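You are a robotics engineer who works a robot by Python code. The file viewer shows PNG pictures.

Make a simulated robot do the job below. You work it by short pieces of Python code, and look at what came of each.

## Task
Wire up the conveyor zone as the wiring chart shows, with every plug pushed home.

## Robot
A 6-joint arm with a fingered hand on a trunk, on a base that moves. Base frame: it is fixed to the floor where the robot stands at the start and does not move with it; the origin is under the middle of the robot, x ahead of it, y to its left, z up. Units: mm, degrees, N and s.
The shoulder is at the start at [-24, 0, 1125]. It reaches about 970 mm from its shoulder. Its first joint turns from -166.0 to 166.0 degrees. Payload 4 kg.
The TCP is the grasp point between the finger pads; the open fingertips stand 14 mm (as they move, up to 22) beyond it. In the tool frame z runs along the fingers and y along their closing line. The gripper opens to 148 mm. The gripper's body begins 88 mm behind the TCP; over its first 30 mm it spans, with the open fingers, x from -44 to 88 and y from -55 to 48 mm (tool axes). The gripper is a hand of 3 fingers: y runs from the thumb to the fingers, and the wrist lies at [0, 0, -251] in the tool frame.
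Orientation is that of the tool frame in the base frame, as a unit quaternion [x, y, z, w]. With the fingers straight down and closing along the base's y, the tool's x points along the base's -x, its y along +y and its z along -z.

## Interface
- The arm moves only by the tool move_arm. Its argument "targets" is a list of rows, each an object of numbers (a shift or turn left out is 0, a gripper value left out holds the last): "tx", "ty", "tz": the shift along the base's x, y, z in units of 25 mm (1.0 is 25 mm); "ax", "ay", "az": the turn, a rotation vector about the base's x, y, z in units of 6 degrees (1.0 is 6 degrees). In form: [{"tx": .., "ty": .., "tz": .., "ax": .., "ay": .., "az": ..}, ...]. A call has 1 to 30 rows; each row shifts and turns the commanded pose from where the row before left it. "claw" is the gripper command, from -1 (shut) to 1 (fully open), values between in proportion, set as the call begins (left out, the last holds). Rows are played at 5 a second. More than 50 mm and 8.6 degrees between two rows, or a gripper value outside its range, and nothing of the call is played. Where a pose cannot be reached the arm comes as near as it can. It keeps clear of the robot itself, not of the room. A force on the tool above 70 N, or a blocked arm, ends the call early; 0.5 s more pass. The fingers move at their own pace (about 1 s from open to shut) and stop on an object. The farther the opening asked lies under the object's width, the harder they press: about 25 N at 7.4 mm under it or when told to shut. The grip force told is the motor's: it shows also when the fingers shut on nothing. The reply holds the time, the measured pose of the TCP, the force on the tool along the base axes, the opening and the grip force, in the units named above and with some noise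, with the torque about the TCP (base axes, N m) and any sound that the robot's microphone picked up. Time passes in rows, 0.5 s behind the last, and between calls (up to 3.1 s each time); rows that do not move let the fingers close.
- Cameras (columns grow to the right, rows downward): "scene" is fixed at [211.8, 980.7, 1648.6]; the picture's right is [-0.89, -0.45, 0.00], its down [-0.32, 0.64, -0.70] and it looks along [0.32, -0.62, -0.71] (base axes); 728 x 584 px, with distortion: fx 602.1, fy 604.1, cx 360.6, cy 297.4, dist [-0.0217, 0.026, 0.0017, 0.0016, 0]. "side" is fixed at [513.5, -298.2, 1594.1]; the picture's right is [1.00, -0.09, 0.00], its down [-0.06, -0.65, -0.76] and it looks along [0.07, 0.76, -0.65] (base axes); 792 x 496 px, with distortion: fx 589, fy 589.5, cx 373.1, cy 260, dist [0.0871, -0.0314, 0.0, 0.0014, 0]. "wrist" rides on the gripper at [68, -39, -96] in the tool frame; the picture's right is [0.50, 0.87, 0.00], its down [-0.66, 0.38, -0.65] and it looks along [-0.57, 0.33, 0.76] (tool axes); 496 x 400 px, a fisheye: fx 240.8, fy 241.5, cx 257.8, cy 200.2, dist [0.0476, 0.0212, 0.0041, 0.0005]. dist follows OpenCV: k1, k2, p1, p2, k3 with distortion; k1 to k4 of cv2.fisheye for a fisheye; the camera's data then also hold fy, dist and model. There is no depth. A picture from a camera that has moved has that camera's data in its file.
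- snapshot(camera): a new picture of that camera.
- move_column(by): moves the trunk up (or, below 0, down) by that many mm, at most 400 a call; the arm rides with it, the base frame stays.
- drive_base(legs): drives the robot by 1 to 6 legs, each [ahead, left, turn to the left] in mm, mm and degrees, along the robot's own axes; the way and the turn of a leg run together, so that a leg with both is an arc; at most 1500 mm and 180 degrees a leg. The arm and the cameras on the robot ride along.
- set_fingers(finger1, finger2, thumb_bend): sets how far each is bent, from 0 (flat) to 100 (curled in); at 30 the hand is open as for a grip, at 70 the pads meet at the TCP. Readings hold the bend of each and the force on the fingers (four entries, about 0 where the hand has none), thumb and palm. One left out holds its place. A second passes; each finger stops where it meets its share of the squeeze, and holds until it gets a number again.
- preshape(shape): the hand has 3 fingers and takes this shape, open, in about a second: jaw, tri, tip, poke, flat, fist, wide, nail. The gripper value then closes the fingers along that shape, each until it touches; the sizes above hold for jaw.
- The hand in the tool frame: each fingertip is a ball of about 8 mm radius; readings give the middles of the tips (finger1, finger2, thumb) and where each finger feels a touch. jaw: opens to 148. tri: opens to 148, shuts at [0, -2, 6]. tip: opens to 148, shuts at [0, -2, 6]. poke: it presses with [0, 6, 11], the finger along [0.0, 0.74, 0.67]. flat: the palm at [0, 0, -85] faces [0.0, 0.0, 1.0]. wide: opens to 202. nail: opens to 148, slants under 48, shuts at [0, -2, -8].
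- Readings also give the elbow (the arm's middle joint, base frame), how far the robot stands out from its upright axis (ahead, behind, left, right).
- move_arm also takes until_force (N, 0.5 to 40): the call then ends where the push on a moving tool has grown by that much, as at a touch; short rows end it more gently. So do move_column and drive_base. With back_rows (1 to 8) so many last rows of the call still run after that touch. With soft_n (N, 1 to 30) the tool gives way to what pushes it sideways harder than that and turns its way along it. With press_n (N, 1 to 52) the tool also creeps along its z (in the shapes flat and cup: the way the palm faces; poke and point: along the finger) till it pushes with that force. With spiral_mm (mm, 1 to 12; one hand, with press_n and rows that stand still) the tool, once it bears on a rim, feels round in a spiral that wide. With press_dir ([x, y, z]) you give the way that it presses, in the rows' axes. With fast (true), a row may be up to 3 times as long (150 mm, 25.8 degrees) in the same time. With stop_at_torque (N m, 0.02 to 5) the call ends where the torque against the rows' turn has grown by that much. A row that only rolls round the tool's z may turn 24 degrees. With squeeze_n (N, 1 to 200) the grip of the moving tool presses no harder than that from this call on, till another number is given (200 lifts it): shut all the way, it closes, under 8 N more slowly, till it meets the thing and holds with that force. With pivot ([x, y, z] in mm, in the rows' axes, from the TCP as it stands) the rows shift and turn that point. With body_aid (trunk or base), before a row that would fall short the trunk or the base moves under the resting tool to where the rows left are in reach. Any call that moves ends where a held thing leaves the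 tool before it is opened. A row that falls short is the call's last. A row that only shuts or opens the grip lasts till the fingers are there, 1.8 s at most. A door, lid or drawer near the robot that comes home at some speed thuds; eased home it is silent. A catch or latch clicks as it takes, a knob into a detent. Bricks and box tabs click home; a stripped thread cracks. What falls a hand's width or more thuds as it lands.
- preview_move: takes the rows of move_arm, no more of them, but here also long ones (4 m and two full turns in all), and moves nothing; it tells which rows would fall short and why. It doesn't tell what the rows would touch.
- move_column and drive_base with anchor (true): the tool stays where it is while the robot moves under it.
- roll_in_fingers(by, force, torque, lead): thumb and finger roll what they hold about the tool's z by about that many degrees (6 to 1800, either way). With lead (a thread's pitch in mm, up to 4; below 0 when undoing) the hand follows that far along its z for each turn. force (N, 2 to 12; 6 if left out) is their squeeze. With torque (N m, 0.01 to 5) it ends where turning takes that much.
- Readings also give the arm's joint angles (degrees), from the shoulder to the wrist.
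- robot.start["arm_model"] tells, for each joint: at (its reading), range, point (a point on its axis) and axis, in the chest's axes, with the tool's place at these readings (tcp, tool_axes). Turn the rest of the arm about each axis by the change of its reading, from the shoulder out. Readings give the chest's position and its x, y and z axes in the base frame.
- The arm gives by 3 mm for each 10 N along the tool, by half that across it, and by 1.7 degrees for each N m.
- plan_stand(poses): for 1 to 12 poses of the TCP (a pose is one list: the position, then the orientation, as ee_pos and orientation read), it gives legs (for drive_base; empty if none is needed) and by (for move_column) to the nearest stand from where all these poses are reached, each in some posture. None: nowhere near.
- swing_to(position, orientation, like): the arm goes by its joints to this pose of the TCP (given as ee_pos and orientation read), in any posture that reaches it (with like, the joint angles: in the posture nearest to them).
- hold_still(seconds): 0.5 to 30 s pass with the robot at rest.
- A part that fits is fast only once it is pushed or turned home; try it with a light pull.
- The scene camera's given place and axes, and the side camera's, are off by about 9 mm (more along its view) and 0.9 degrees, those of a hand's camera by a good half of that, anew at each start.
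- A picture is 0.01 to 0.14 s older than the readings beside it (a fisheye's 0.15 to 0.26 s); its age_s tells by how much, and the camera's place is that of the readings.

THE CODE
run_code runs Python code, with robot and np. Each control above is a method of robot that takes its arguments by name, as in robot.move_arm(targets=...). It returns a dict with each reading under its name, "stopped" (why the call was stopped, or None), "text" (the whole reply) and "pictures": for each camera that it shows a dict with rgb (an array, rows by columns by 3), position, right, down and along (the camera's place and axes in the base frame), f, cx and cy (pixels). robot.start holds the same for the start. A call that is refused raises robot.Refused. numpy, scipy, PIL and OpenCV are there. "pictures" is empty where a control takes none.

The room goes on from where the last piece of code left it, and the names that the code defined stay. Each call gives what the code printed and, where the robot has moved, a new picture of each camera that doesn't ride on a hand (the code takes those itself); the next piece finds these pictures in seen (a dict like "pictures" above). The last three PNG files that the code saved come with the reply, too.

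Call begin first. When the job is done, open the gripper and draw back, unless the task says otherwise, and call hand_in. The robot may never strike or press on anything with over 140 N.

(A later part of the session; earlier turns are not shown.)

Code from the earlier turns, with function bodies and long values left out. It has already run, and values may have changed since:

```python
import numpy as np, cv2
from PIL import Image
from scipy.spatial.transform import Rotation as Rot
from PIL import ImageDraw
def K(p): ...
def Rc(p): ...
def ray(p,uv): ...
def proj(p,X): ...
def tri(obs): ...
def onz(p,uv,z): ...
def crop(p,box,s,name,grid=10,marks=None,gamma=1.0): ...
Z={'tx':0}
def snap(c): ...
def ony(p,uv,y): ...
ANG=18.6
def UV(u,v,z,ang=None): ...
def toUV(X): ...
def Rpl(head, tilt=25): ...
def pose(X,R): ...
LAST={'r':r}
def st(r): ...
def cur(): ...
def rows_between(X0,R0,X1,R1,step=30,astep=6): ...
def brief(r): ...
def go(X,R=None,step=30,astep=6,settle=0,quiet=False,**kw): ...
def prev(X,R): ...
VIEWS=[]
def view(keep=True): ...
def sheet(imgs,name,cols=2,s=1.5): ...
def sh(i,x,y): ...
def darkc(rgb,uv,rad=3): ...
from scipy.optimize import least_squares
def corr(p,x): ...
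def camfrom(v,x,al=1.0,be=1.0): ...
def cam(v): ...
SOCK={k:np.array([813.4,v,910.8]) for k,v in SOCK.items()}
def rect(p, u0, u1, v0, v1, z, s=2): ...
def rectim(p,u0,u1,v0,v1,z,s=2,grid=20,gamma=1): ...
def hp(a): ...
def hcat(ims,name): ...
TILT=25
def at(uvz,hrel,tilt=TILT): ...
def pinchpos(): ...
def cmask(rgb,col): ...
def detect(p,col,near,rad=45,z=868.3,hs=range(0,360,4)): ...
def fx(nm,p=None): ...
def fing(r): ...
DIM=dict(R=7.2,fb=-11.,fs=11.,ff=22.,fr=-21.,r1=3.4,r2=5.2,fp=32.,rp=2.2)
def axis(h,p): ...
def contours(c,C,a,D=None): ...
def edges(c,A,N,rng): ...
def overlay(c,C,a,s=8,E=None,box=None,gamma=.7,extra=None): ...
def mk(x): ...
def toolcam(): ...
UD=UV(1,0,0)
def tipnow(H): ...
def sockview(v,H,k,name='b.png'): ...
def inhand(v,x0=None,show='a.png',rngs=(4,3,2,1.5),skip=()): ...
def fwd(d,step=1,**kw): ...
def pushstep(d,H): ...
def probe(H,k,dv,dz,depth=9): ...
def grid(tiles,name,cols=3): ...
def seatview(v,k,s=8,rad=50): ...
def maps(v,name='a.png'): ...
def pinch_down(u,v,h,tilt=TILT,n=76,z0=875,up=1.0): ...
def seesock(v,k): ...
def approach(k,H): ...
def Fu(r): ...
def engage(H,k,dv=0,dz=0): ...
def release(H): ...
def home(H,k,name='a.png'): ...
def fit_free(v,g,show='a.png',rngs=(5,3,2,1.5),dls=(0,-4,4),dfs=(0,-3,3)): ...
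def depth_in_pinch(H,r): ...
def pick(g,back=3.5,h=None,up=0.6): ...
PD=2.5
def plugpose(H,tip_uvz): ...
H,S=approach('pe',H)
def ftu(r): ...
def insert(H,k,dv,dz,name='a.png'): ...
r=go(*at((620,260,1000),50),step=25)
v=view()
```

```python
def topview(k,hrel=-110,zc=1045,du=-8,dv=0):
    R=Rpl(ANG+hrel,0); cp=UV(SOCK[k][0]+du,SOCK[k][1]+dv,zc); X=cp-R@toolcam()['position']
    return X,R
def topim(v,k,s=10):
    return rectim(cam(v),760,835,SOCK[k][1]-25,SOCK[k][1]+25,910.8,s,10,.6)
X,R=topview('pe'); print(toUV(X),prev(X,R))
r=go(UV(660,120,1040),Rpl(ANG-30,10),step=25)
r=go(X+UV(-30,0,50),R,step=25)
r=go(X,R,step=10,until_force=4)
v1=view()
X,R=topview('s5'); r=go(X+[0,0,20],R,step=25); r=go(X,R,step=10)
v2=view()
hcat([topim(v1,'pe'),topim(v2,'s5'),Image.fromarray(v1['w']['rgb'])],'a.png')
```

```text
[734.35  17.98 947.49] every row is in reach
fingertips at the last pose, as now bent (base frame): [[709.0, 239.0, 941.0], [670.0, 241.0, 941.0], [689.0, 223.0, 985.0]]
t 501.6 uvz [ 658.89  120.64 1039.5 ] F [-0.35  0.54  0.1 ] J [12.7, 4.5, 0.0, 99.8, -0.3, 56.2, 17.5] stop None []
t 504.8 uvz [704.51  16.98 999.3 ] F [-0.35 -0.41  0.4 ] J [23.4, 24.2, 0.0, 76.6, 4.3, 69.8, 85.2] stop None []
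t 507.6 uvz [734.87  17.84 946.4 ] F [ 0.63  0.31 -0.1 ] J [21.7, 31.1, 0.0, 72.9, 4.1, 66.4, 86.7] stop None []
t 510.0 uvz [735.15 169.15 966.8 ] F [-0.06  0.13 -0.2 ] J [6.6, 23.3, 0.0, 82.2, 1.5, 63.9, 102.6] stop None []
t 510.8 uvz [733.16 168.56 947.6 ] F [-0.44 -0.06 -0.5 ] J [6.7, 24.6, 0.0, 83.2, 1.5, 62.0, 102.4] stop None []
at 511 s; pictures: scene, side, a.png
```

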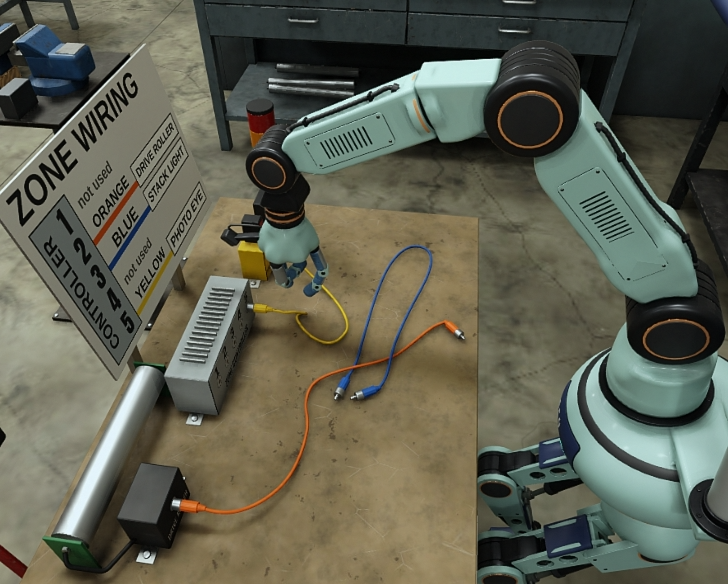

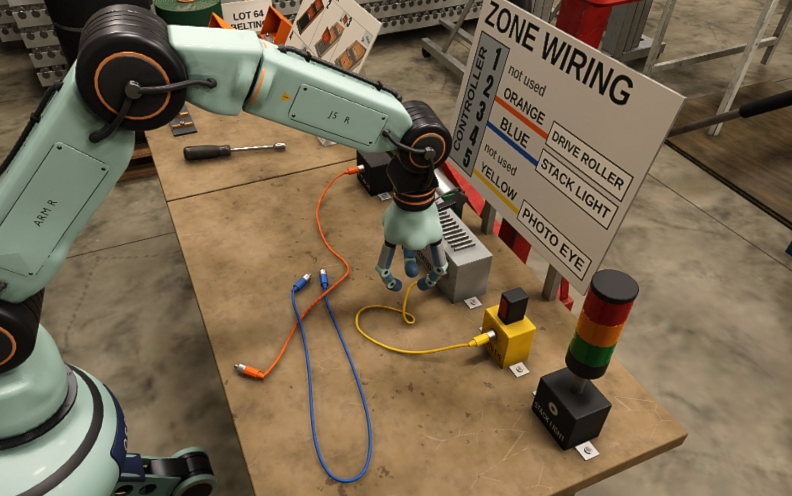

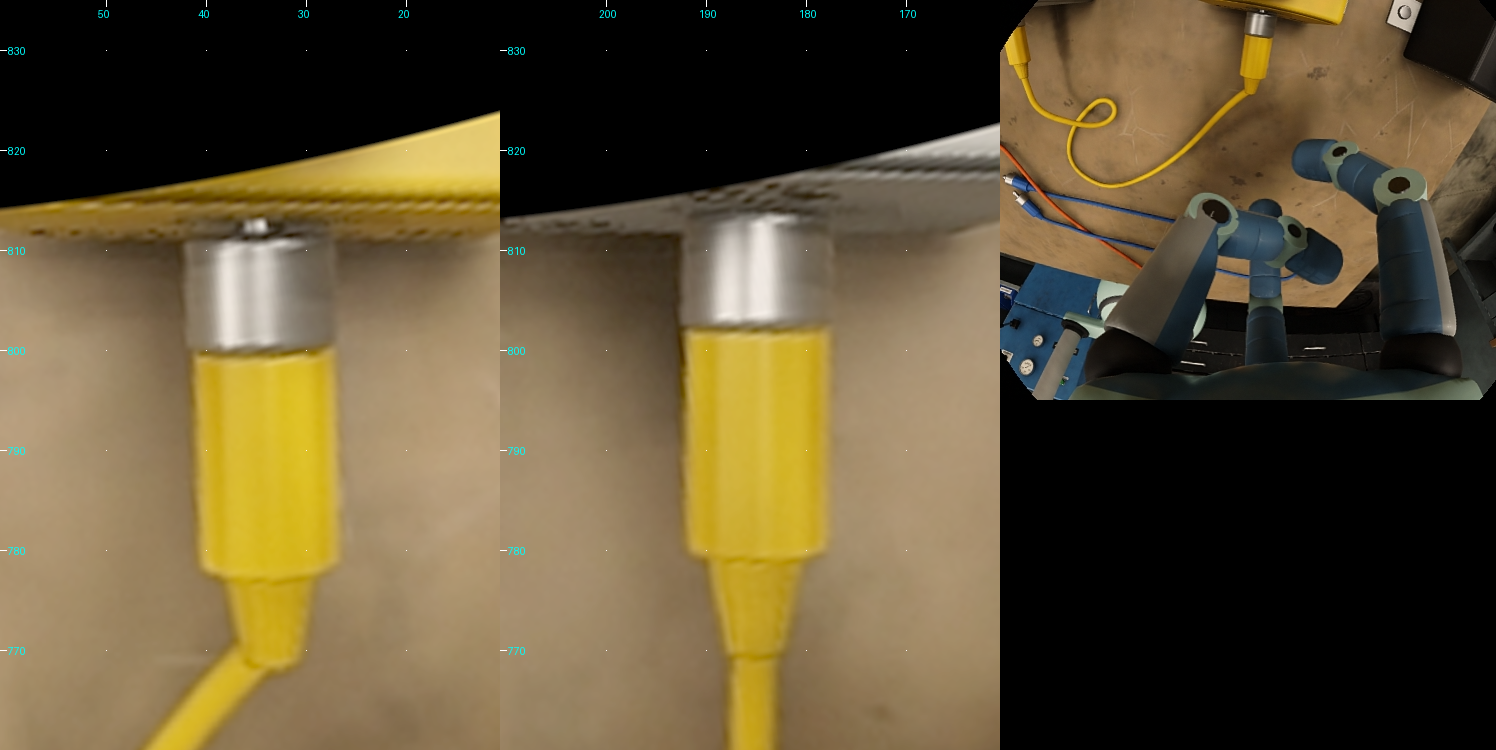

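```python
def tipsat(uvz,tooltip=(0,7.5,6)):
    R=Rpl(ANG,TILT); return UV(*uvz)-R@np.array(tooltip),R
def ftpos():
    X,R=cur(); return toUV(X+R@np.array(LAST['r']['fingertips'])[:2].mean(0))
def spush(d):
    s=UD*d/2/25
    r=st(robot.move_arm(targets=[{'tx':float(s[0]),'ty':float(s[1])}]*2+[Z]*3))
    print('tips',ftpos(),'F',toUV(r.get('mean force',r['contact_force'])),r['fingertips'][:2],r['finger forces'][:3],[l for l in r['text'].split('\n') if 'heard' in l],r['stopped']); return r
r=go(UV(700,150,1010),Rpl(ANG-90,5),step=25)
r=go(*at((720,50,990),0),step=25)
r=st(robot.set_fingers(finger1=65,finger2=65)); fing(r)
r=go(*tipsat((769,34.3,935)),step=12,settle=1)
r=go(*tipsat((769,34.3,909.5)),step=3,until_force=3); fing(r); print(ftpos())
v=view(); t0=crop(cam(v),(220,130,340,230),6,None,10,None,.5)
r=st(robot.set_fingers(finger1=72,finger2=72)); fing(r); print(ftpos())
v=view(); hcat([t0,crop(cam(v),(220,130,340,230),6,None,10,None,.5)],'a.png')
```

```text
t 512.5 uvz [ 700.09  149.62 1011.  ] F [-0.   -1.58  0.1 ] J [6.9, 16.2, 0.0, 86.7, -4.0, 66.2, 84.0] stop None []
t 516.1 uvz [707.84  50.99 990.6 ] F [-0.54 -0.66 -0.6 ] J [24.6, 10.4, 0.0, 104.6, 25.7, 34.9, -42.1] stop None []
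bend [65.0, 65.0, 100.0] tips [[15.5, 8.9, 5.4], [-15.0, 8.8, 6.2]] ff [0.0, 0.0, 0.1] touch None F [-0.06  0.43  0.08] None
t 518.8 uvz [760.25  32.72 937.9 ] F [0.32 0.32 0.6 ] J [23.4, 21.6, 0.0, 96.1, 26.0, 32.0, -42.3] stop None []
t 521.1 uvz [759.94  35.25 911.4 ] F [-0.29 -0.54 -0.2 ] J [23.0, 23.6, 0.0, 97.6, 28.5, 28.7, -44.9] stop None []
bend [65.0, 65.0, 100.0] tips [[15.5, 8.9, 5.4], [-15.0, 8.8, 6.2]] ff [0.1, 0.0, 0.0] touch None F [-0.29 -0.54 -0.2 ] None
[770.41  35.53 909.86]
bend [70.0, 70.0, 100.0] tips [[6.6, 2.2, 4.8], [-6.3, 1.1, 6.1]] ff [3.1, 3.4, 0.0] touch [[4.1, 4.8, 9.4], [-1.7, 5.9, 7.3], None] F [ 1.54 -0.12  0.8 ] None
[764.37  34.13 908.06]
at 523 s; pictures: scene, side, a.png
```

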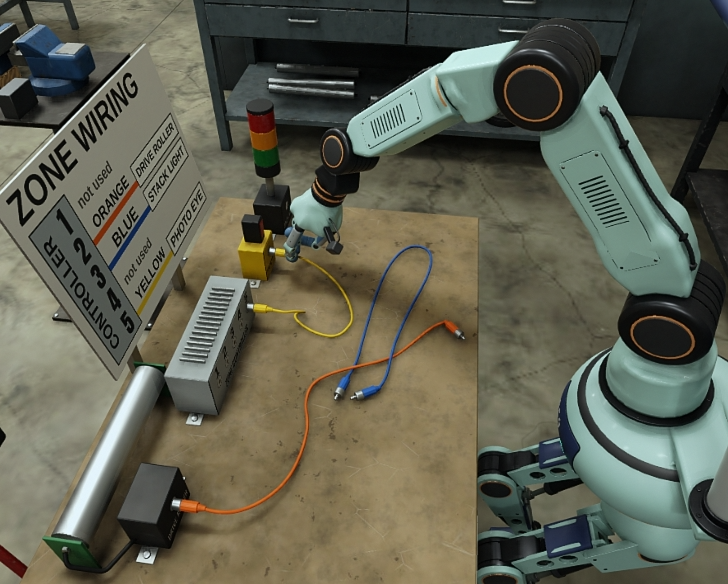

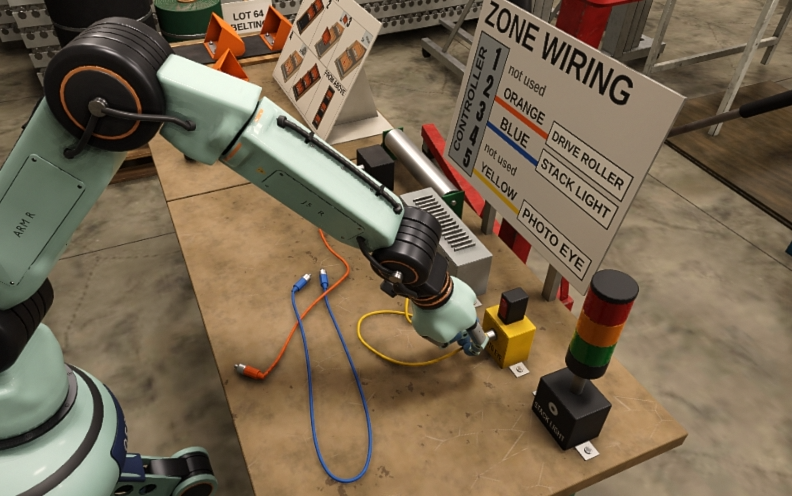

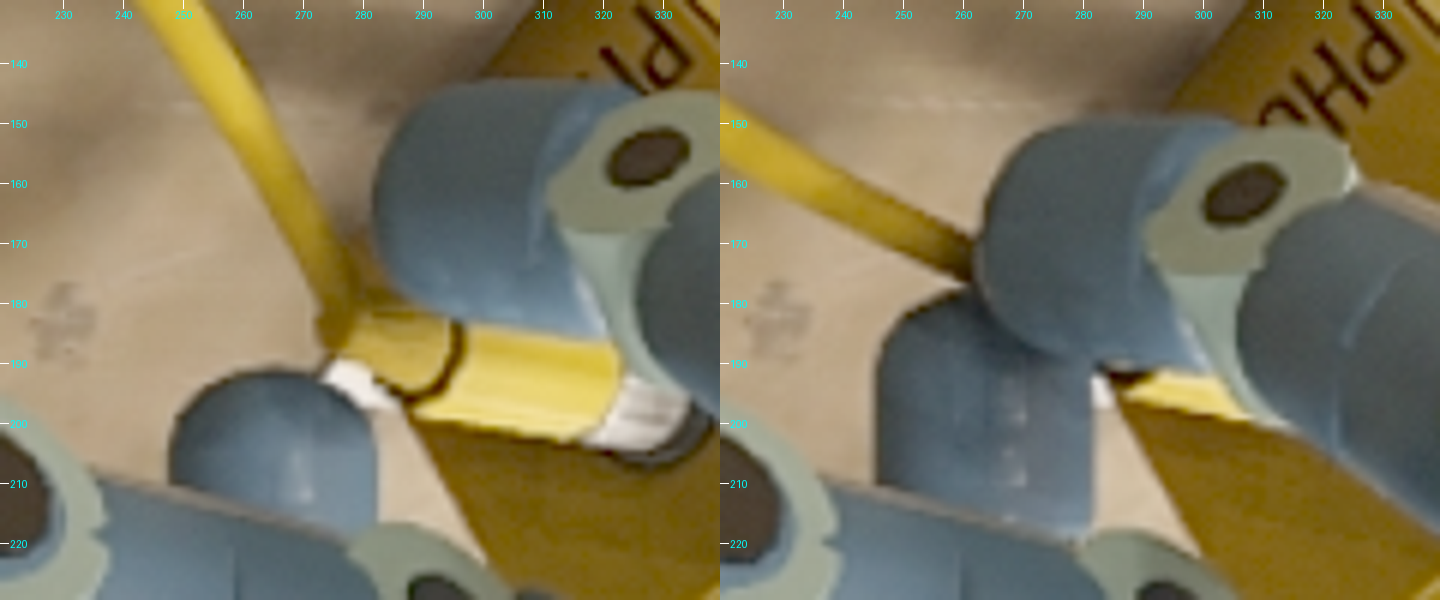

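```python
tiles=[]
for i in range(14):
    r=spush(3 if Fu(LAST['r'])>-6 else 2)
    if Fu(r)<-6: tiles.append(crop(cam(view()),(230,140,330,215),5,None,10,None,.5))
    if Fu(r)<-15 or ftpos()[0]>782: break
grid(tiles[-8:],'a.png',4)
```

```text
tips [765.53  35.61 907.97] F [-0.57 -0.91  1.22] [[6.6, 2.2, 4.8], [-6.2, 2.3, 5.3]] [4.1, 4.4, 0.0] [] None
tips [766.3   34.62 909.67] F [-5.42  0.63  0.09] [[7.8, 2.4, 3.8], [-7.8, 3.1, 4.1]] [7.7, 5.1, 0.0] [] None
tips [766.55  33.79 908.22] F [-9.56  0.57  0.28] [[7.2, 0.1, 5.0], [-8.5, 1.6, 4.1]] [8.7, 6.2, 0.0] [] None
tips [768.28  36.41 907.66] F [-10.73   0.29   2.11] [[8.3, -1.1, 5.5], [-6.7, -0.3, 5.6]] [8.6, 6.5, 0.0] [] None
tips [769.05  36.39 906.24] F [-12.95  -0.05   1.98] [[8.0, -1.8, 5.0], [-6.7, -0.3, 5.6]] [9.2, 7.3, 0.1] [] None
tips [768.55  36.33 907.09] F [-14.68  -0.19   2.72] [[8.2, -2.5, 3.8], [-7.0, -2.2, 5.5]] [9.4, 7.7, 0.0] [] None
tips [767.45  37.48 908.02] F [-16.61   0.16   2.56] [[8.4, -2.9, 4.0], [-5.4, -3.2, 3.7]] [9.7, 8.1, 0.0] [] None
at 534 s; pictures: scene, side, a.png
```

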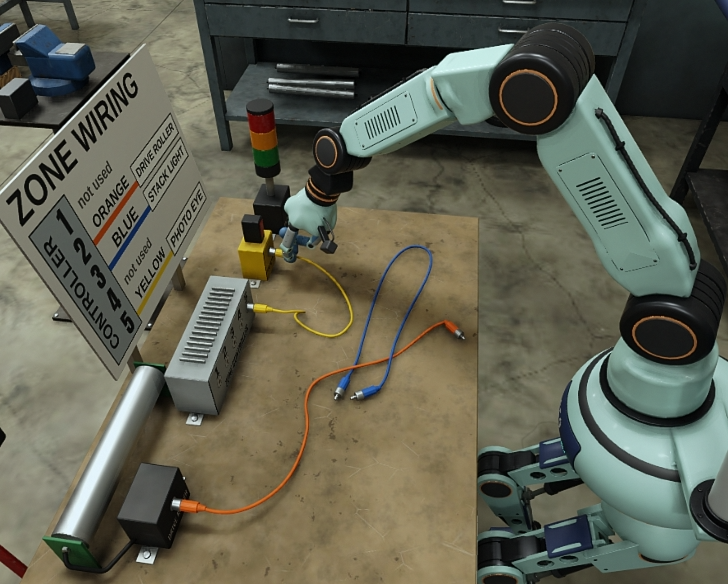

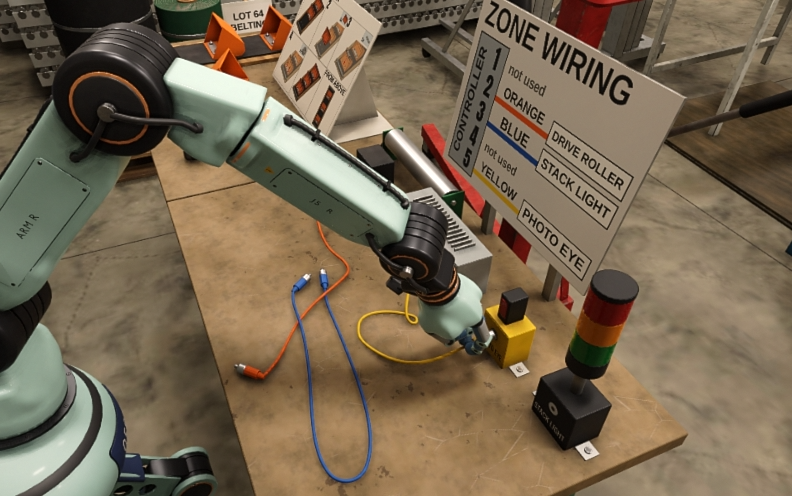

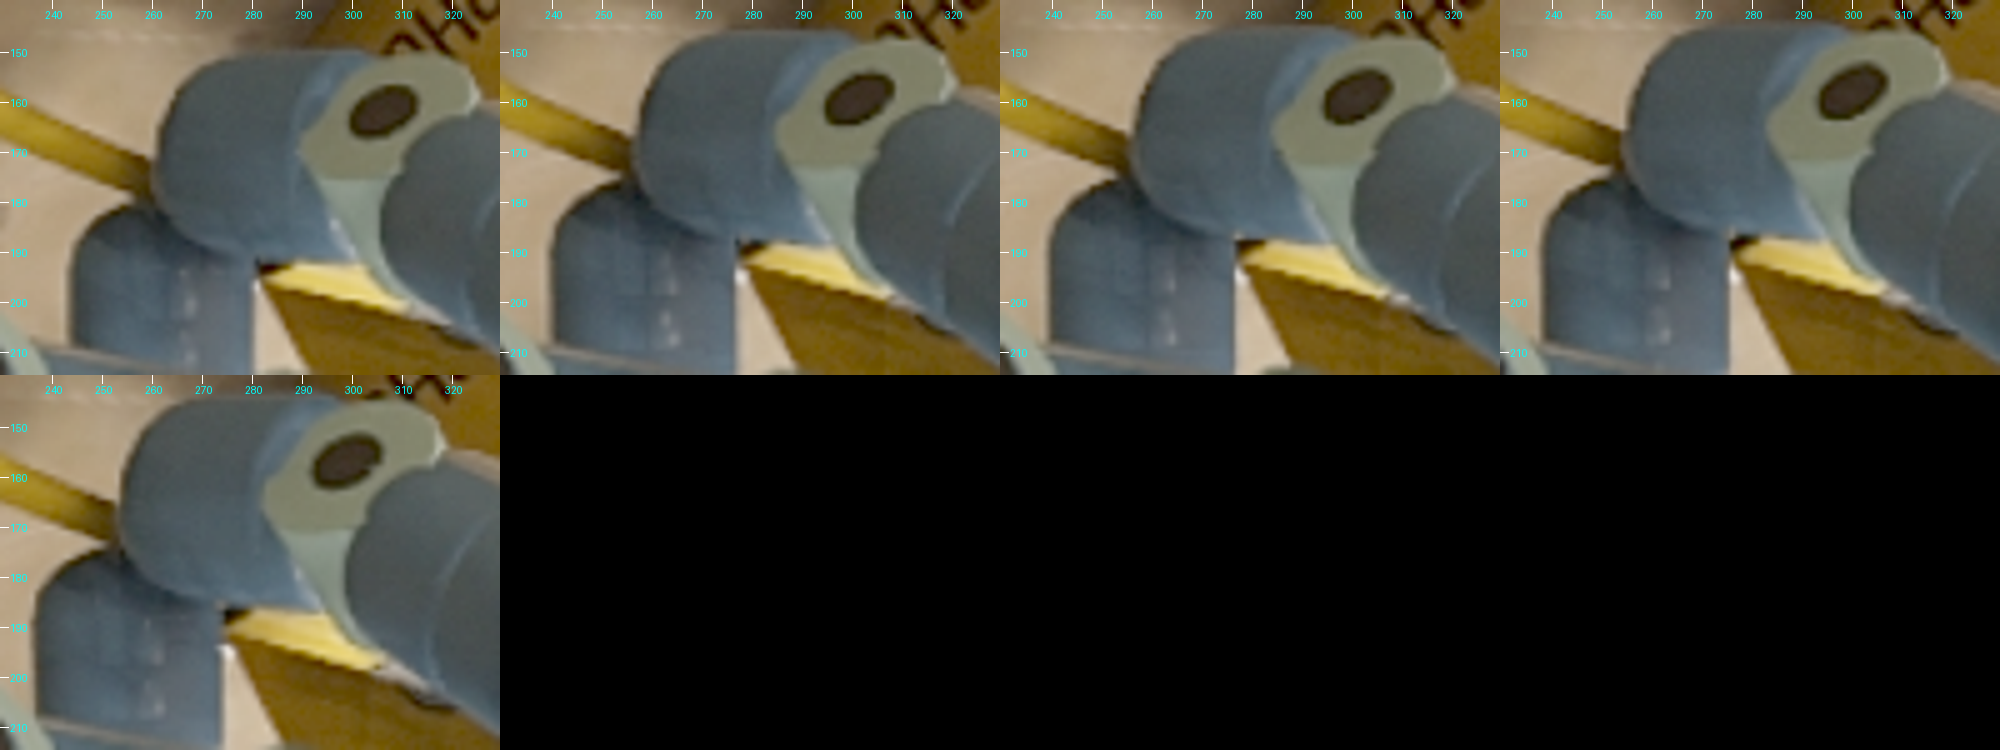

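```python
def release2(n=64,back=-4):
    r=LAST['r']
    for i in range(6):
        F=Fu(r)
        if F>-4: break
        r=spush(-min(5,max(1.5,(-F-2)*0.45)))
    r=st(robot.set_fingers(finger1=n,finger2=n)); fing(r)
    r=spush(back)
    if max(r['finger forces'][:2])>0.6: r=spush(-3)
    r=st(robot.set_fingers(finger1=62,finger2=62)); fing(r)
    X,R=cur(); r=go(X+UV(-4,0,16),step=4,until_force=4)
    if r['stopped']: return r
    X,R=cur(); r=go(X+UV(-12,0,28),step=10)
    return r
r=release2()
r=go(*at((700,60,1000),0),step=25)
X,R=topview('pe',du=-10)
r=go(X+UV(-30,0,50),R,step=25); r=go(X,R,step=10)
v1=view(); hcat([topim(v1,'pe'),Image.fromarray(v1['w']['rgb'])],'a.png')
```

```text
tips [767.25  35.6  907.85] F [-9.93 -0.03  2.19] [[7.6, -1.9, 4.9], [-7.6, -1.9, 4.9]] [8.2, 6.4, 0.0] [] None
tips [766.11  32.91 907.81] F [-7.28  0.93  1.9 ] [[8.7, 0.2, 4.6], [-6.4, -0.5, 4.9]] [8.7, 7.1, 0.0] [] None
tips [767.79  37.59 906.93] F [-5.4  -0.46  2.29] [[8.2, 0.9, 6.1], [-5.8, 2.2, 6.7]] [7.4, 6.9, 0.0] [] None
tips [767.06  35.58 907.69] F [-4.36  0.58  2.15] [[7.7, 2.2, 6.2], [-5.8, 3.2, 6.0]] [7.5, 6.3, 0.1] [] None
tips [766.43  36.48 907.6 ] F [-3.11  0.13  2.24] [[7.5, 3.5, 6.8], [-5.8, 3.2, 6.0]] [6.8, 6.1, 0.0] [] None
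bend [64.0, 64.0, 100.0] tips [[16.3, 10.0, 6.4], [-17.5, 10.0, 6.0]] ff [0.1, 0.0, 0.0] touch None F [-1.11  0.12  0.78] None
tips [769.09  33.73 909.58] F [ 0.06  0.49 -0.02] [[16.3, 10.0, 6.4], [-17.5, 10.0, 6.0]] [0.0, 0.0, 0.0] [] None
bend [62.0, 62.0, 100.0] tips [[20.0, 11.6, 6.0], [-18.6, 11.1, 6.0]] ff [0.0, 0.0, 0.0] touch None F [-0.02  0.09 -0.08] None
t 544.1 uvz [753.65  35.68 927.9 ] F [-0.06  0.44 -0.3 ] J [23.2, 21.5, 0.0, 98.2, 26.8, 29.9, -43.5] stop None []
t 545.3 uvz [740.9   33.85 954.1 ] F [0.41 0.28 0.2 ] J [24.1, 17.8, 0.0, 99.2, 25.6, 32.6, -42.6] stop None []
t 546.4 uvz [ 690.72   59.71 1001.8 ] F [-0.12  0.57  0.5 ] J [24.4, 6.8, 0.0, 107.8, 24.9, 35.1, -41.5] stop None []
t 550.7 uvz [701.48  19.26 999.3 ] F [ 0.35 -0.22 -0.2 ] J [23.4, 23.5, 0.0, 77.5, 4.3, 69.4, 85.4] stop None []
t 552.4 uvz [732.69  16.67 946.1 ] F [ 0.48  0.79 -0.8 ] J [21.9, 30.8, 0.0, 73.5, 4.1, 66.1, 86.6] stop None []
at 553 s; pictures: scene, side, a.png
```

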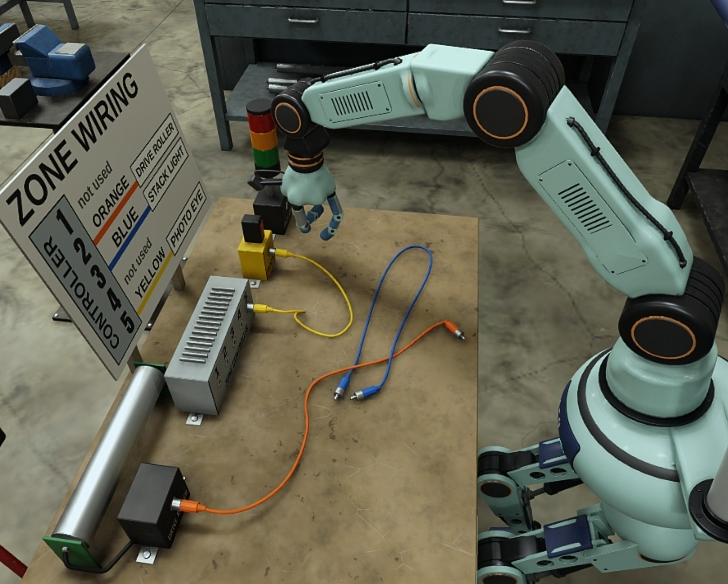

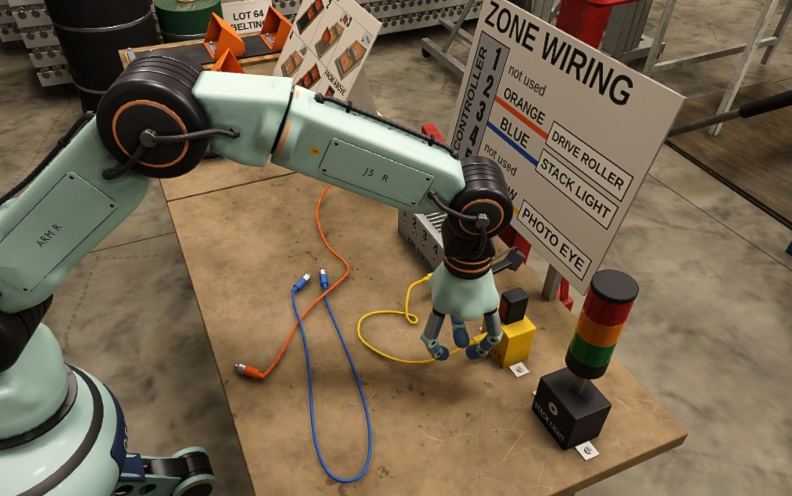

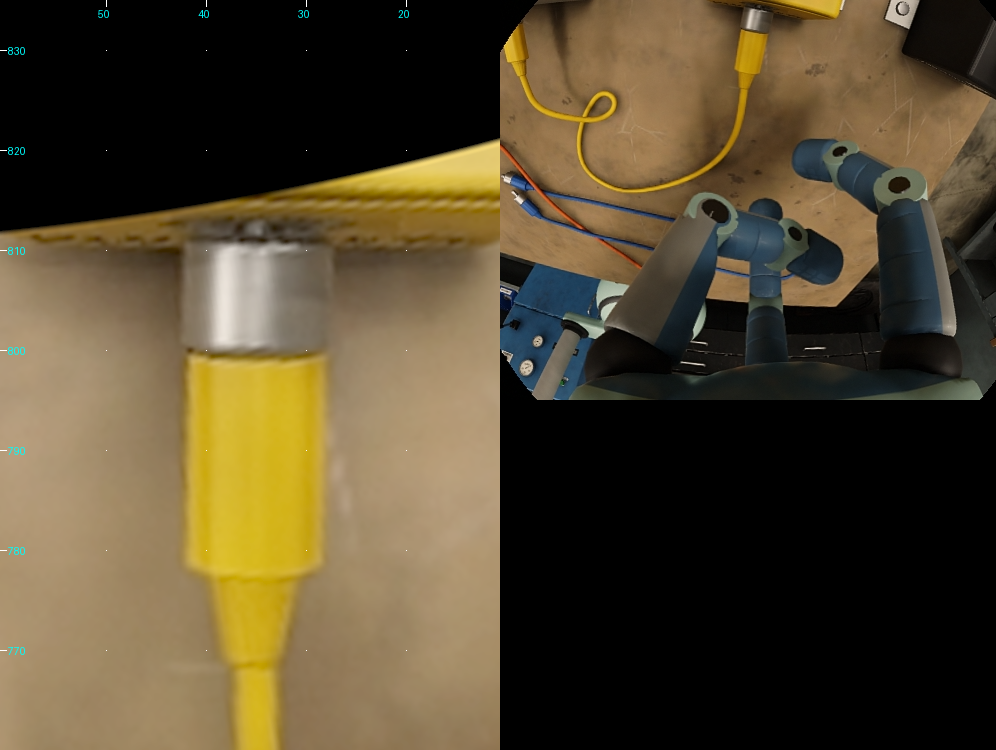

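```python
N=len(VIEWS); tiles=[]
for i in range(N-15,N):
    vv=VIEWS[i]; im=crop(vv['scene'],(262,240,296,262),11,None,0,None,.7); d=ImageDraw.Draw(im)
    d.text((3,3),'%d t=%.0f F=%.1f'%(i,vv['r']['time_s'],Fu(vv['r'])),fill='white')
    for x in (270,275): d.line([(x-262)*11,200,(x-262)*11,240],fill='red')
    tiles.append(im)
grid(tiles,'a.png',5)
for i in range(N-15,N):
    g_=VIEWS[i]['scene']['rgb'].astype(float)[249:252,266:281,2].mean(0); print(i,'%.1f'%Fu(VIEWS[i]['r']),np.round(g_).astype(int))
```

```text
79 -9.7 [  2   8   9  78  82  69  77  88 102 100  57  49  39  24  59]
80 -11.0 [ 4  7 26 67 70 74 83 94 99 61 52 39 27 44 56]
81 -13.6 [  3   6  35  71  81  79  87 100  76  60  41  35  31  48  39]
82 -0.0 [ 10  13  14 132 215 224 233 235 202  68  82  63  61  64  66]
83 -0.1 [ 11  14  12 132 214 225 232 235 201  69  83  64  63  67  71]
84 -0.2 [  9  12   8 101 181 195 197 202 167  45  60  42  41  43  45]
85 -0.0 [164 164 160 156 152 149 147 145 142 141 137 135 134 133 133]
86 0.3 [ 10  11  14 132 215 224 234 236 201  67  82  63  62  66  81]
87 2.3 [  7  12  12 125 226 237 237 228 197  70  92  73  66  67  68]
88 -10.4 [  9  12  13 128 227 237 236 226 191  75  90  71  67  68  71]
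89 -10.6 [  9  12  13 130 234 237 228 221 190  61  94  76  70  69  65]
90 -13.3 [  7  10  12 130 234 238 228 221 191  59  94  76  71  68  67]
91 -15.1 [  9  12  13 128 235 239 227 221 192  62  94  76  71  65  69]
92 -16.4 [  8  12  13 130 236 235 225 219 189  63  94  78  70  68  75]
93 -0.5 [  8  13  10  90 178 188 186 185 134  50  65  50  45  46  48]
at 553 s; pictures: a.png
```

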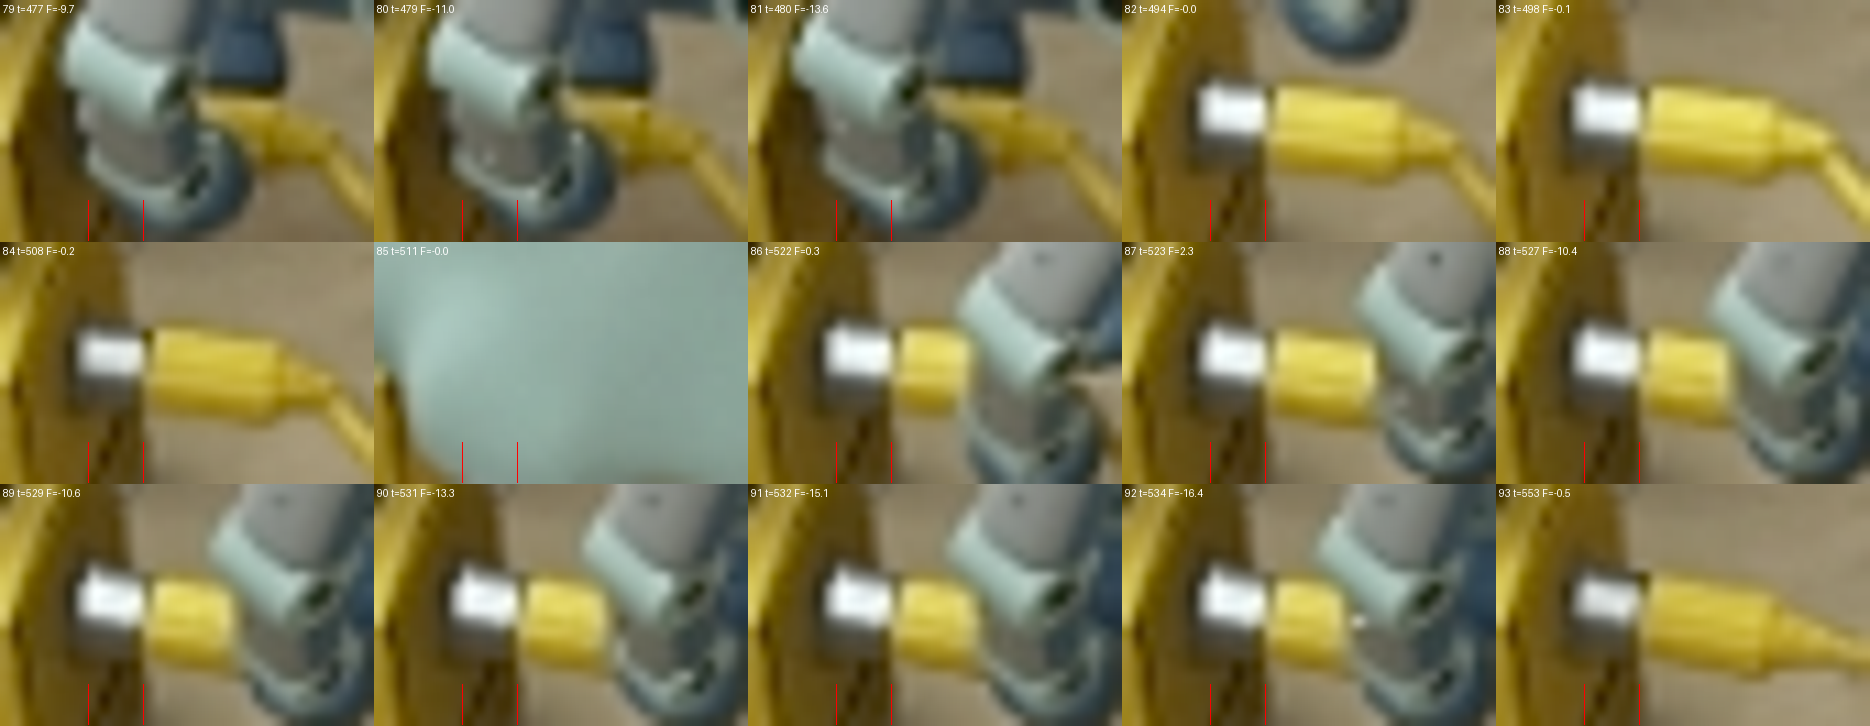

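```python
def edge_px(box_row=(249,252),cols=(266,281)):
    return np.round(snap('scene')['rgb'].astype(float)[box_row[0]:box_row[1],cols[0]:cols[1],2].mean(0)).astype(int)
def cpush(d,gain=0.45):
    r=LAST['r']; F=toUV(r.get('mean force',r['contact_force']))
    lat=np.clip(F[1:]*gain,-1.2,1.2)
    s=UV(d,lat[0],lat[1])/2/25
    r=st(robot.move_arm(targets=[{'tx':float(s[0]),'ty':float(s[1]),'tz':float(s[2])}]*2+[Z]*4))
    print('tips',ftpos(),'F',toUV(r.get('mean force',r['contact_force'])),r['finger forces'][:3],[l for l in r['text'].split('\n') if 'heard' in l],r['stopped']); return r
def tailgrip(k,dv=0,dz=1.0,u=769.5):
    S=SOCK[k]
    r=st(robot.set_fingers(finger1=65,finger2=65))
    r=go(*tipsat((u,S[1]+dv,940)),step=12,settle=1,quiet=True)
    r=go(*tipsat((u,S[1]+dv,S[2]+dz)),step=3,until_force=3,quiet=True); print(ftpos())
    r=st(robot.set_fingers(finger1=72,finger2=72)); r=st(robot.hold_still(seconds=0.8)); fing(r); print(ftpos())
r=go(UV(700,30,1000),step=25)
r=go(*at((720,40,990),0),step=25)
tailgrip('pe',-0.8,1.0)
for i in range(16):
    F=Fu(LAST['r']); r=cpush(3 if F>-5 else 1.5)
    e=edge_px(); print('    ',e[1:10])
    if Fu(r)<-20 or ftpos()[0]>782: break
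```

```text
t 554.0 uvz [ 698.95   29.93 1001.5 ] F [ 0.16 -0.47 -0.3 ] J [22.3, 22.2, 0.0, 79.3, 4.1, 68.7, 86.4] stop None []
t 558.2 uvz [709.1   41.28 990.6 ] F [ 0.35 -0.54  0.5 ] J [25.3, 11.0, 0.0, 103.6, 25.0, 35.3, -42.4] stop None []
[769.86  35.14 912.53]
bend [71.0, 71.0, 100.0] tips [[5.8, 1.2, 3.7], [-7.0, 3.3, 5.4]] ff [3.1, 2.8, 0.0] touch [[3.1, 4.1, 11.8], [-2.3, 5.7, 12.9], None] F [-1.57 -0.04  0.14] None
[763.25  34.53 911.16]
tips [763.05  33.2  911.51] F [-5.56  0.27  0.09] [7.9, 6.9, 0.0] [] None
     [ 12  12 125 224 235 237 231 197  78]
tips [762.61  33.88 910.42] F [-9.43  0.13  0.03] [9.8, 7.7, 0.0] [] None
     [ 11  13 129 228 238 238 229 193  77]
tips [763.77  34.37 911.02] F [-9.53 -0.16  0.03] [8.8, 8.2, 0.0] [] None
     [ 12  16 138 231 236 235 227 184  78]
tips [763.85  33.5  910.94] F [-11.48   0.26  -0.02] [10.4, 7.6, 0.0] [] None
     [ 11  17 140 226 234 238 234 180  70]
tips [763.69  33.34 911.14] F [-13.28  -0.2   -0.04] [11.5, 8.1, 0.1] [] None
     [ 11  21 145 226 235 237 231 179  83]
tips [763.45  33.2  910.88] F [-15.83  -0.42   0.64] [13.0, 9.0, 0.0] [] None
     [ 11  21 147 229 236 237 227 164  83]
tips [764.97  36.22 909.85] F [-16.16  -0.56   1.48] [12.0, 9.6, 0.1] [] None
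     [ 11  26 154 233 236 231 222 153  81]
tips [765.12  35.84 911.34] F [-17.47   0.06   1.81] [13.4, 9.0, 0.0] [] None
     [ 10  28 156 233 236 231 222 157  79]
tips [765.42  34.01 910.39] F [-18.31  -1.14   0.81] [13.2, 9.2, 0.0] [] None
     [ 10  26 154 232 235 231 222 153  80]
tips [767.42  35.13 911.35] F [-18.23  -0.38   0.71] [14.2, 8.5, 0.0] [] None
     [ 12  23 149 232 236 233 224 155  81]
tips [767.9   33.71 910.75] F [-19.3   -0.67   0.54] [15.0, 9.3, 0.0] [] None
     [ 12  24 151 230 235 236 227 168  89]
tips [769.    33.55 911.12] F [-21.84  -1.71   0.62] [15.1, 11.1, 0.0] [] None
     [ 11  24 150 229 236 238 227 167  90]
at 581 s; pictures: scene, side
```

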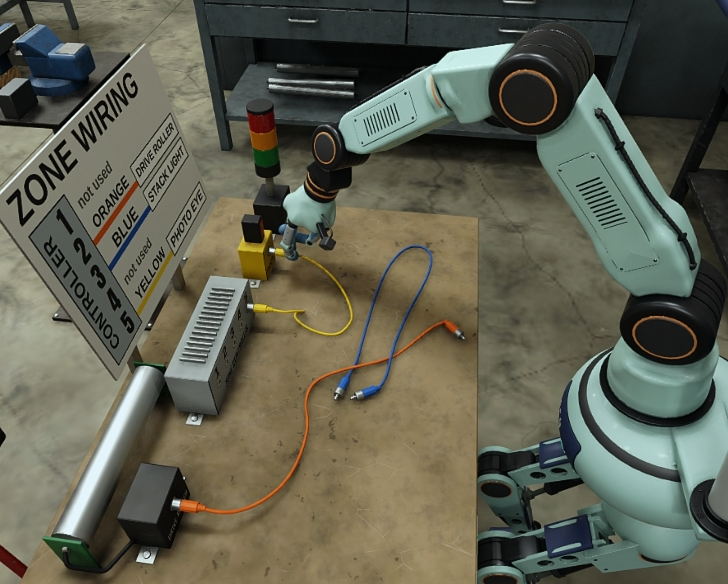

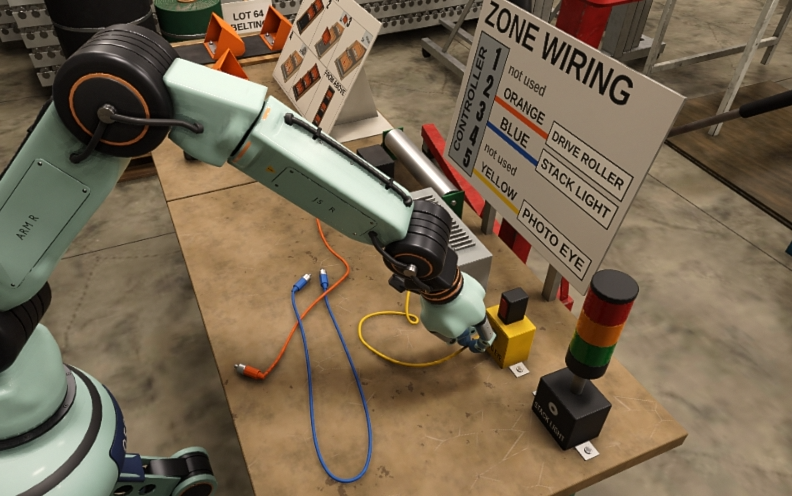

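```python
def moment(k,n=6):
    Fs=[];Ts=[]
    for i in range(n):
        r=st(robot.hold_still(seconds=0.5)); Fs.append(r['mean force']); Ts.append(r['torque'])
    F=np.mean(Fs,0);T=np.mean(Ts,0)*1000; X,R=cur(); M=T+np.cross(X-UV(*(SOCK[k]+[3,-0.8,0])),F)
    print('F',toUV(F),'M about socket (Nmm)',toUV(M),r.get('touch')); return r
r=moment('pe')
r=cpush(-3); r=cpush(-2)
def wig(dv,dz,du=0):
    s=UV(du,dv,dz)/2/25
    r=st(robot.move_arm(targets=[{'tx':float(s[0]),'ty':float(s[1]),'tz':float(s[2])}]*2+[Z]*2))
    print((dv,dz),'tips',ftpos(),'F',toUV(r.get('mean force',r['contact_force'])),r['finger forces'][:2],[l for l in r['text'].split('\n') if 'heard' in l],edge_px()[1:10]); return r
for dv,dz in [(0,2),(0,-4),(0,2),(2,0),(-4,0),(2,0)]: r=wig(dv,dz)
v=view(); crop(cam(v),(220,130,340,230),7,'a.png',10,None,.5)
```

```text
F [-21.39  -1.33   0.63] M about socket (Nmm) [ 11.97 168.24 -12.21] [[4.8, -5.2, 9.1], [-1.7, 1.5, 13.3], None]
tips [766.92  34.26 910.82] F [-16.53  -0.39   0.09] [12.9, 9.2, 0.0] [] None
tips [768.29  34.25 910.68] F [-14.85  -0.61  -0.2 ] [12.4, 8.8, 0.0] [] None
(0, 2) tips [768.04  34.13 914.29] F [-15.27  -0.29  -0.52] [12.6, 9.2] [] [ 11  40 157 209 216 224 222 108  89]
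(0, -4) tips [767.71  33.12 910.71] F [-15.67  -0.74   2.88] [12.7, 9.3] [] [ 11  33 158 225 234 236 228 143  85]
(0, 2) tips [767.74  33.21 911.01] F [-15.47  -0.8    0.28] [12.4, 9.1] [] [ 11  33 158 225 234 235 228 141  89]
(2, 0) tips [768.07  34.16 914.01] F [-15.31  -1.79   0.06] [11.4, 10.1] [] [ 11  35 158 223 231 233 226 132  93]
(-4, 0) tips [767.53  32.45 912.  ] F [-13.98   1.25   0.73] [13.4, 7.8] [] [ 11  31 151 214 220 228 228 142  93]
(2, 0) tips [767.33  33.69 912.99] F [-15.51  -1.27   1.49] [12.8, 9.8] [] [ 12  31 153 218 227 234 233 143  95]
at 593 s; pictures: scene, side, a.png
```

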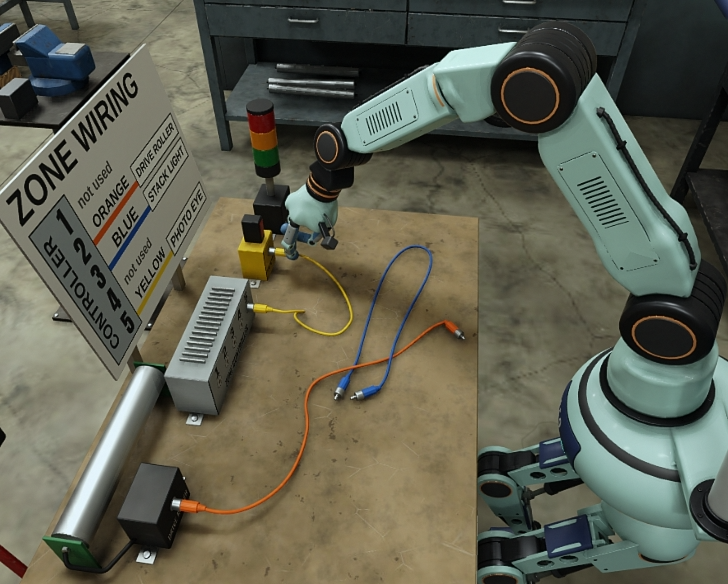

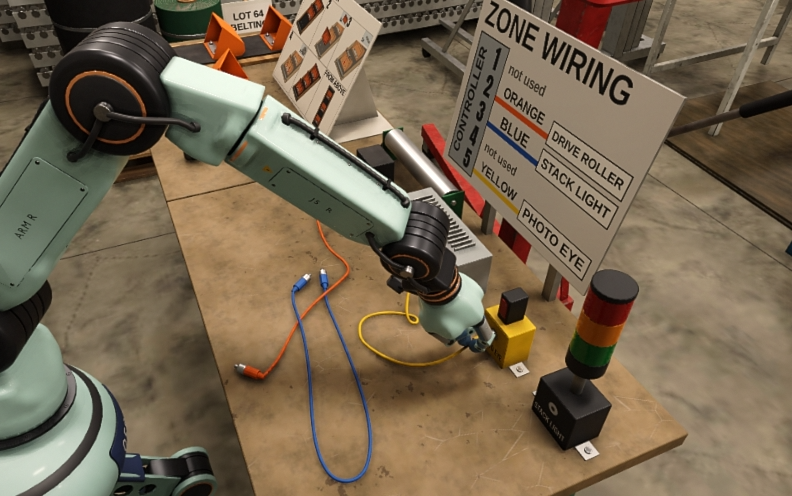

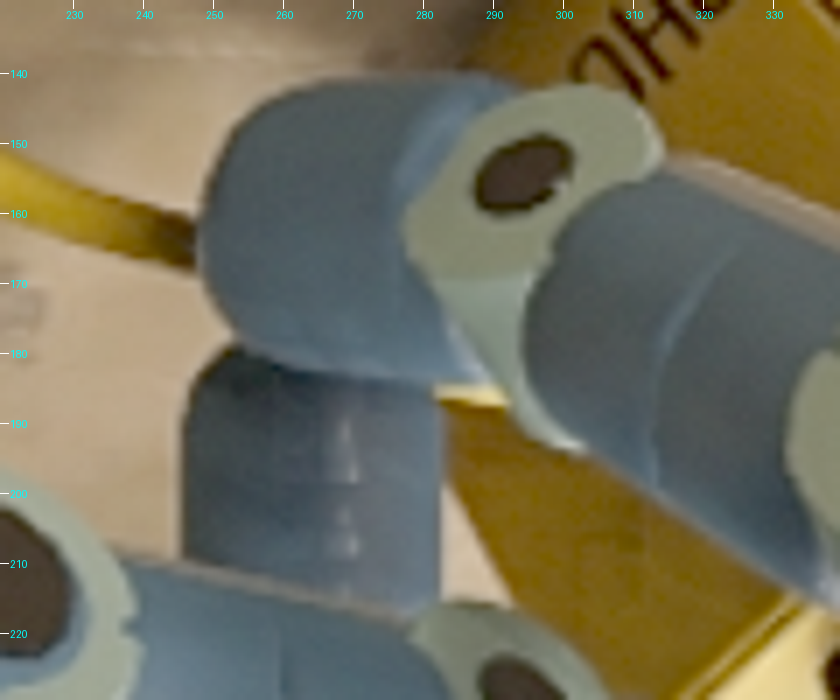

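```python
r=release2()
va=view()
def fit_seated(vs,k,x0=(0,0,0,0,0),show=None,rngs=(5,3,2,1.5)):
    # x: sleeve-front centre offset from socket (u,v,z), yaw, pitch
    mk=lambda x:(UV(*(SOCK[k]+x[:3]))-axis(ANG+x[3],x[4])*DIM['ff'],axis(ANG+x[3],x[4]))
    cs=[cam(v) if isinstance(v,dict) and 'w' in v else v for v in vs]; x=np.array(x0,float)
    for rng in rngs:
        Es=[]
        for c in cs:
            nm,A,N=contours(c,*mk(x)); E,m=edges(c,A,N,rng if c['model']=='fisheye' else min(rng,2)); Es.append((E,N,(m>0.8)*np.array([.4 if n in('end','rear') else 1 for n in nm])*(A[:,1]>2)))
        f=lambda x:np.r_[np.concatenate([((contours(c,*mk(x))[1]-E)*N).sum(1)*W for c,(E,N,W) in zip(cs,Es)]),x[1:3]/1.0]
        s=least_squares(f,x,loss='cauchy',f_scale=.7); x=s.x
    print(k,'front offset',x[:3],'yaw,pitch',x[3:],'res %.2f'%np.median(np.abs(s.fun[s.fun!=0])))
    return x,[overlay(c,*mk(x),7 if c['model']=='fisheye' else 9,E[W>0],None,.6) for c,(E,N,W) in zip(cs,Es)]
x,ims=fit_seated([va,fx('side',VIEWS[83]['side']),fx('scene',VIEWS[83]['scene'])],'pe',(-2,-1,0,0,6)); hcat(ims,'a.png')
x,ims=fit_seated([VIEWS[82],VIEWS[84]],'pe',(-2,-1,0,0,6)); 
x,ims2=fit_seated([VIEWS[85],fx('side',VIEWS[83]['side']),fx('scene',VIEWS[83]['scene'])],'s5'); hcat(ims+ims2[:1],'b.png')
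x,ims=fit_seated([fx('side',VIEWS[83]['side']),fx('scene',VIEWS[83]['scene'])],'dr')
```

```text
tips [768.92  33.76 912.54] F [-10.74  -0.02   0.62] [[7.5, -4.0, 4.3], [-5.0, 4.9, 6.8]] [11.1, 7.0, 0.0] [] None
tips [768.72  33.37 912.8 ] F [-7.71 -1.43 -0.09] [[8.2, -2.2, 5.4], [-5.4, 7.0, 6.7]] [8.4, 5.8, 0.1] [] None
tips [762.45  31.96 913.86] F [-2.46  1.66 -0.04] [[2.5, 3.3, 4.2], [-8.6, -0.2, 5.0]] [7.4, 0.0, 0.0] [] stopped in row 5: the held thing left the tool; the commanded pose is now the measured one
bend [63.0, 64.0, 100.0] tips [[17.9, 9.8, 6.6], [-16.8, 8.8, 6.2]] ff [0.0, 0.0, 0.0] touch None F [-2.26  0.92  0.04] None
tips [768.42  33.88 915.8 ] F [-0.26 -0.14  0.07] [[15.5, 9.4, 6.0], [-16.8, 8.8, 6.2]] [0.0, 0.0, 0.0] [] None
bend [62.0, 62.0, 100.0] tips [[19.6, 10.7, 5.8], [-19.4, 11.0, 6.7]] ff [0.1, 0.0, 0.1] touch None F [ 0.17 -0.16  0.  ] None
t 601.3 uvz [754.69  35.01 932.8 ] F [-0.1  -0.28 -0.6 ] J [23.6, 21.2, 0.0, 97.8, 27.1, 30.8, -43.6] stop None []
t 602.6 uvz [743.64  32.93 960.7 ] F [0.51 0.25 0.4 ] J [24.4, 17.6, 0.0, 98.5, 25.8, 33.7, -42.5] stop None []
pe front offset [-2.08 -0.55 -1.06] yaw,pitch [3.13 1.48] res 0.25
pe front offset [-2.86 -0.19  0.02] yaw,pitch [2.55 5.93] res 0.29
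s5 front offset [-1.18 -0.27  0.05] yaw,pitch [ 0.33 -1.09] res 0.26
dr front offset [-1.4   0.37  3.08] yaw,pitch [0.73 2.25] res 0.24
at 603 s; pictures: scene, side, a.png, b.png
```

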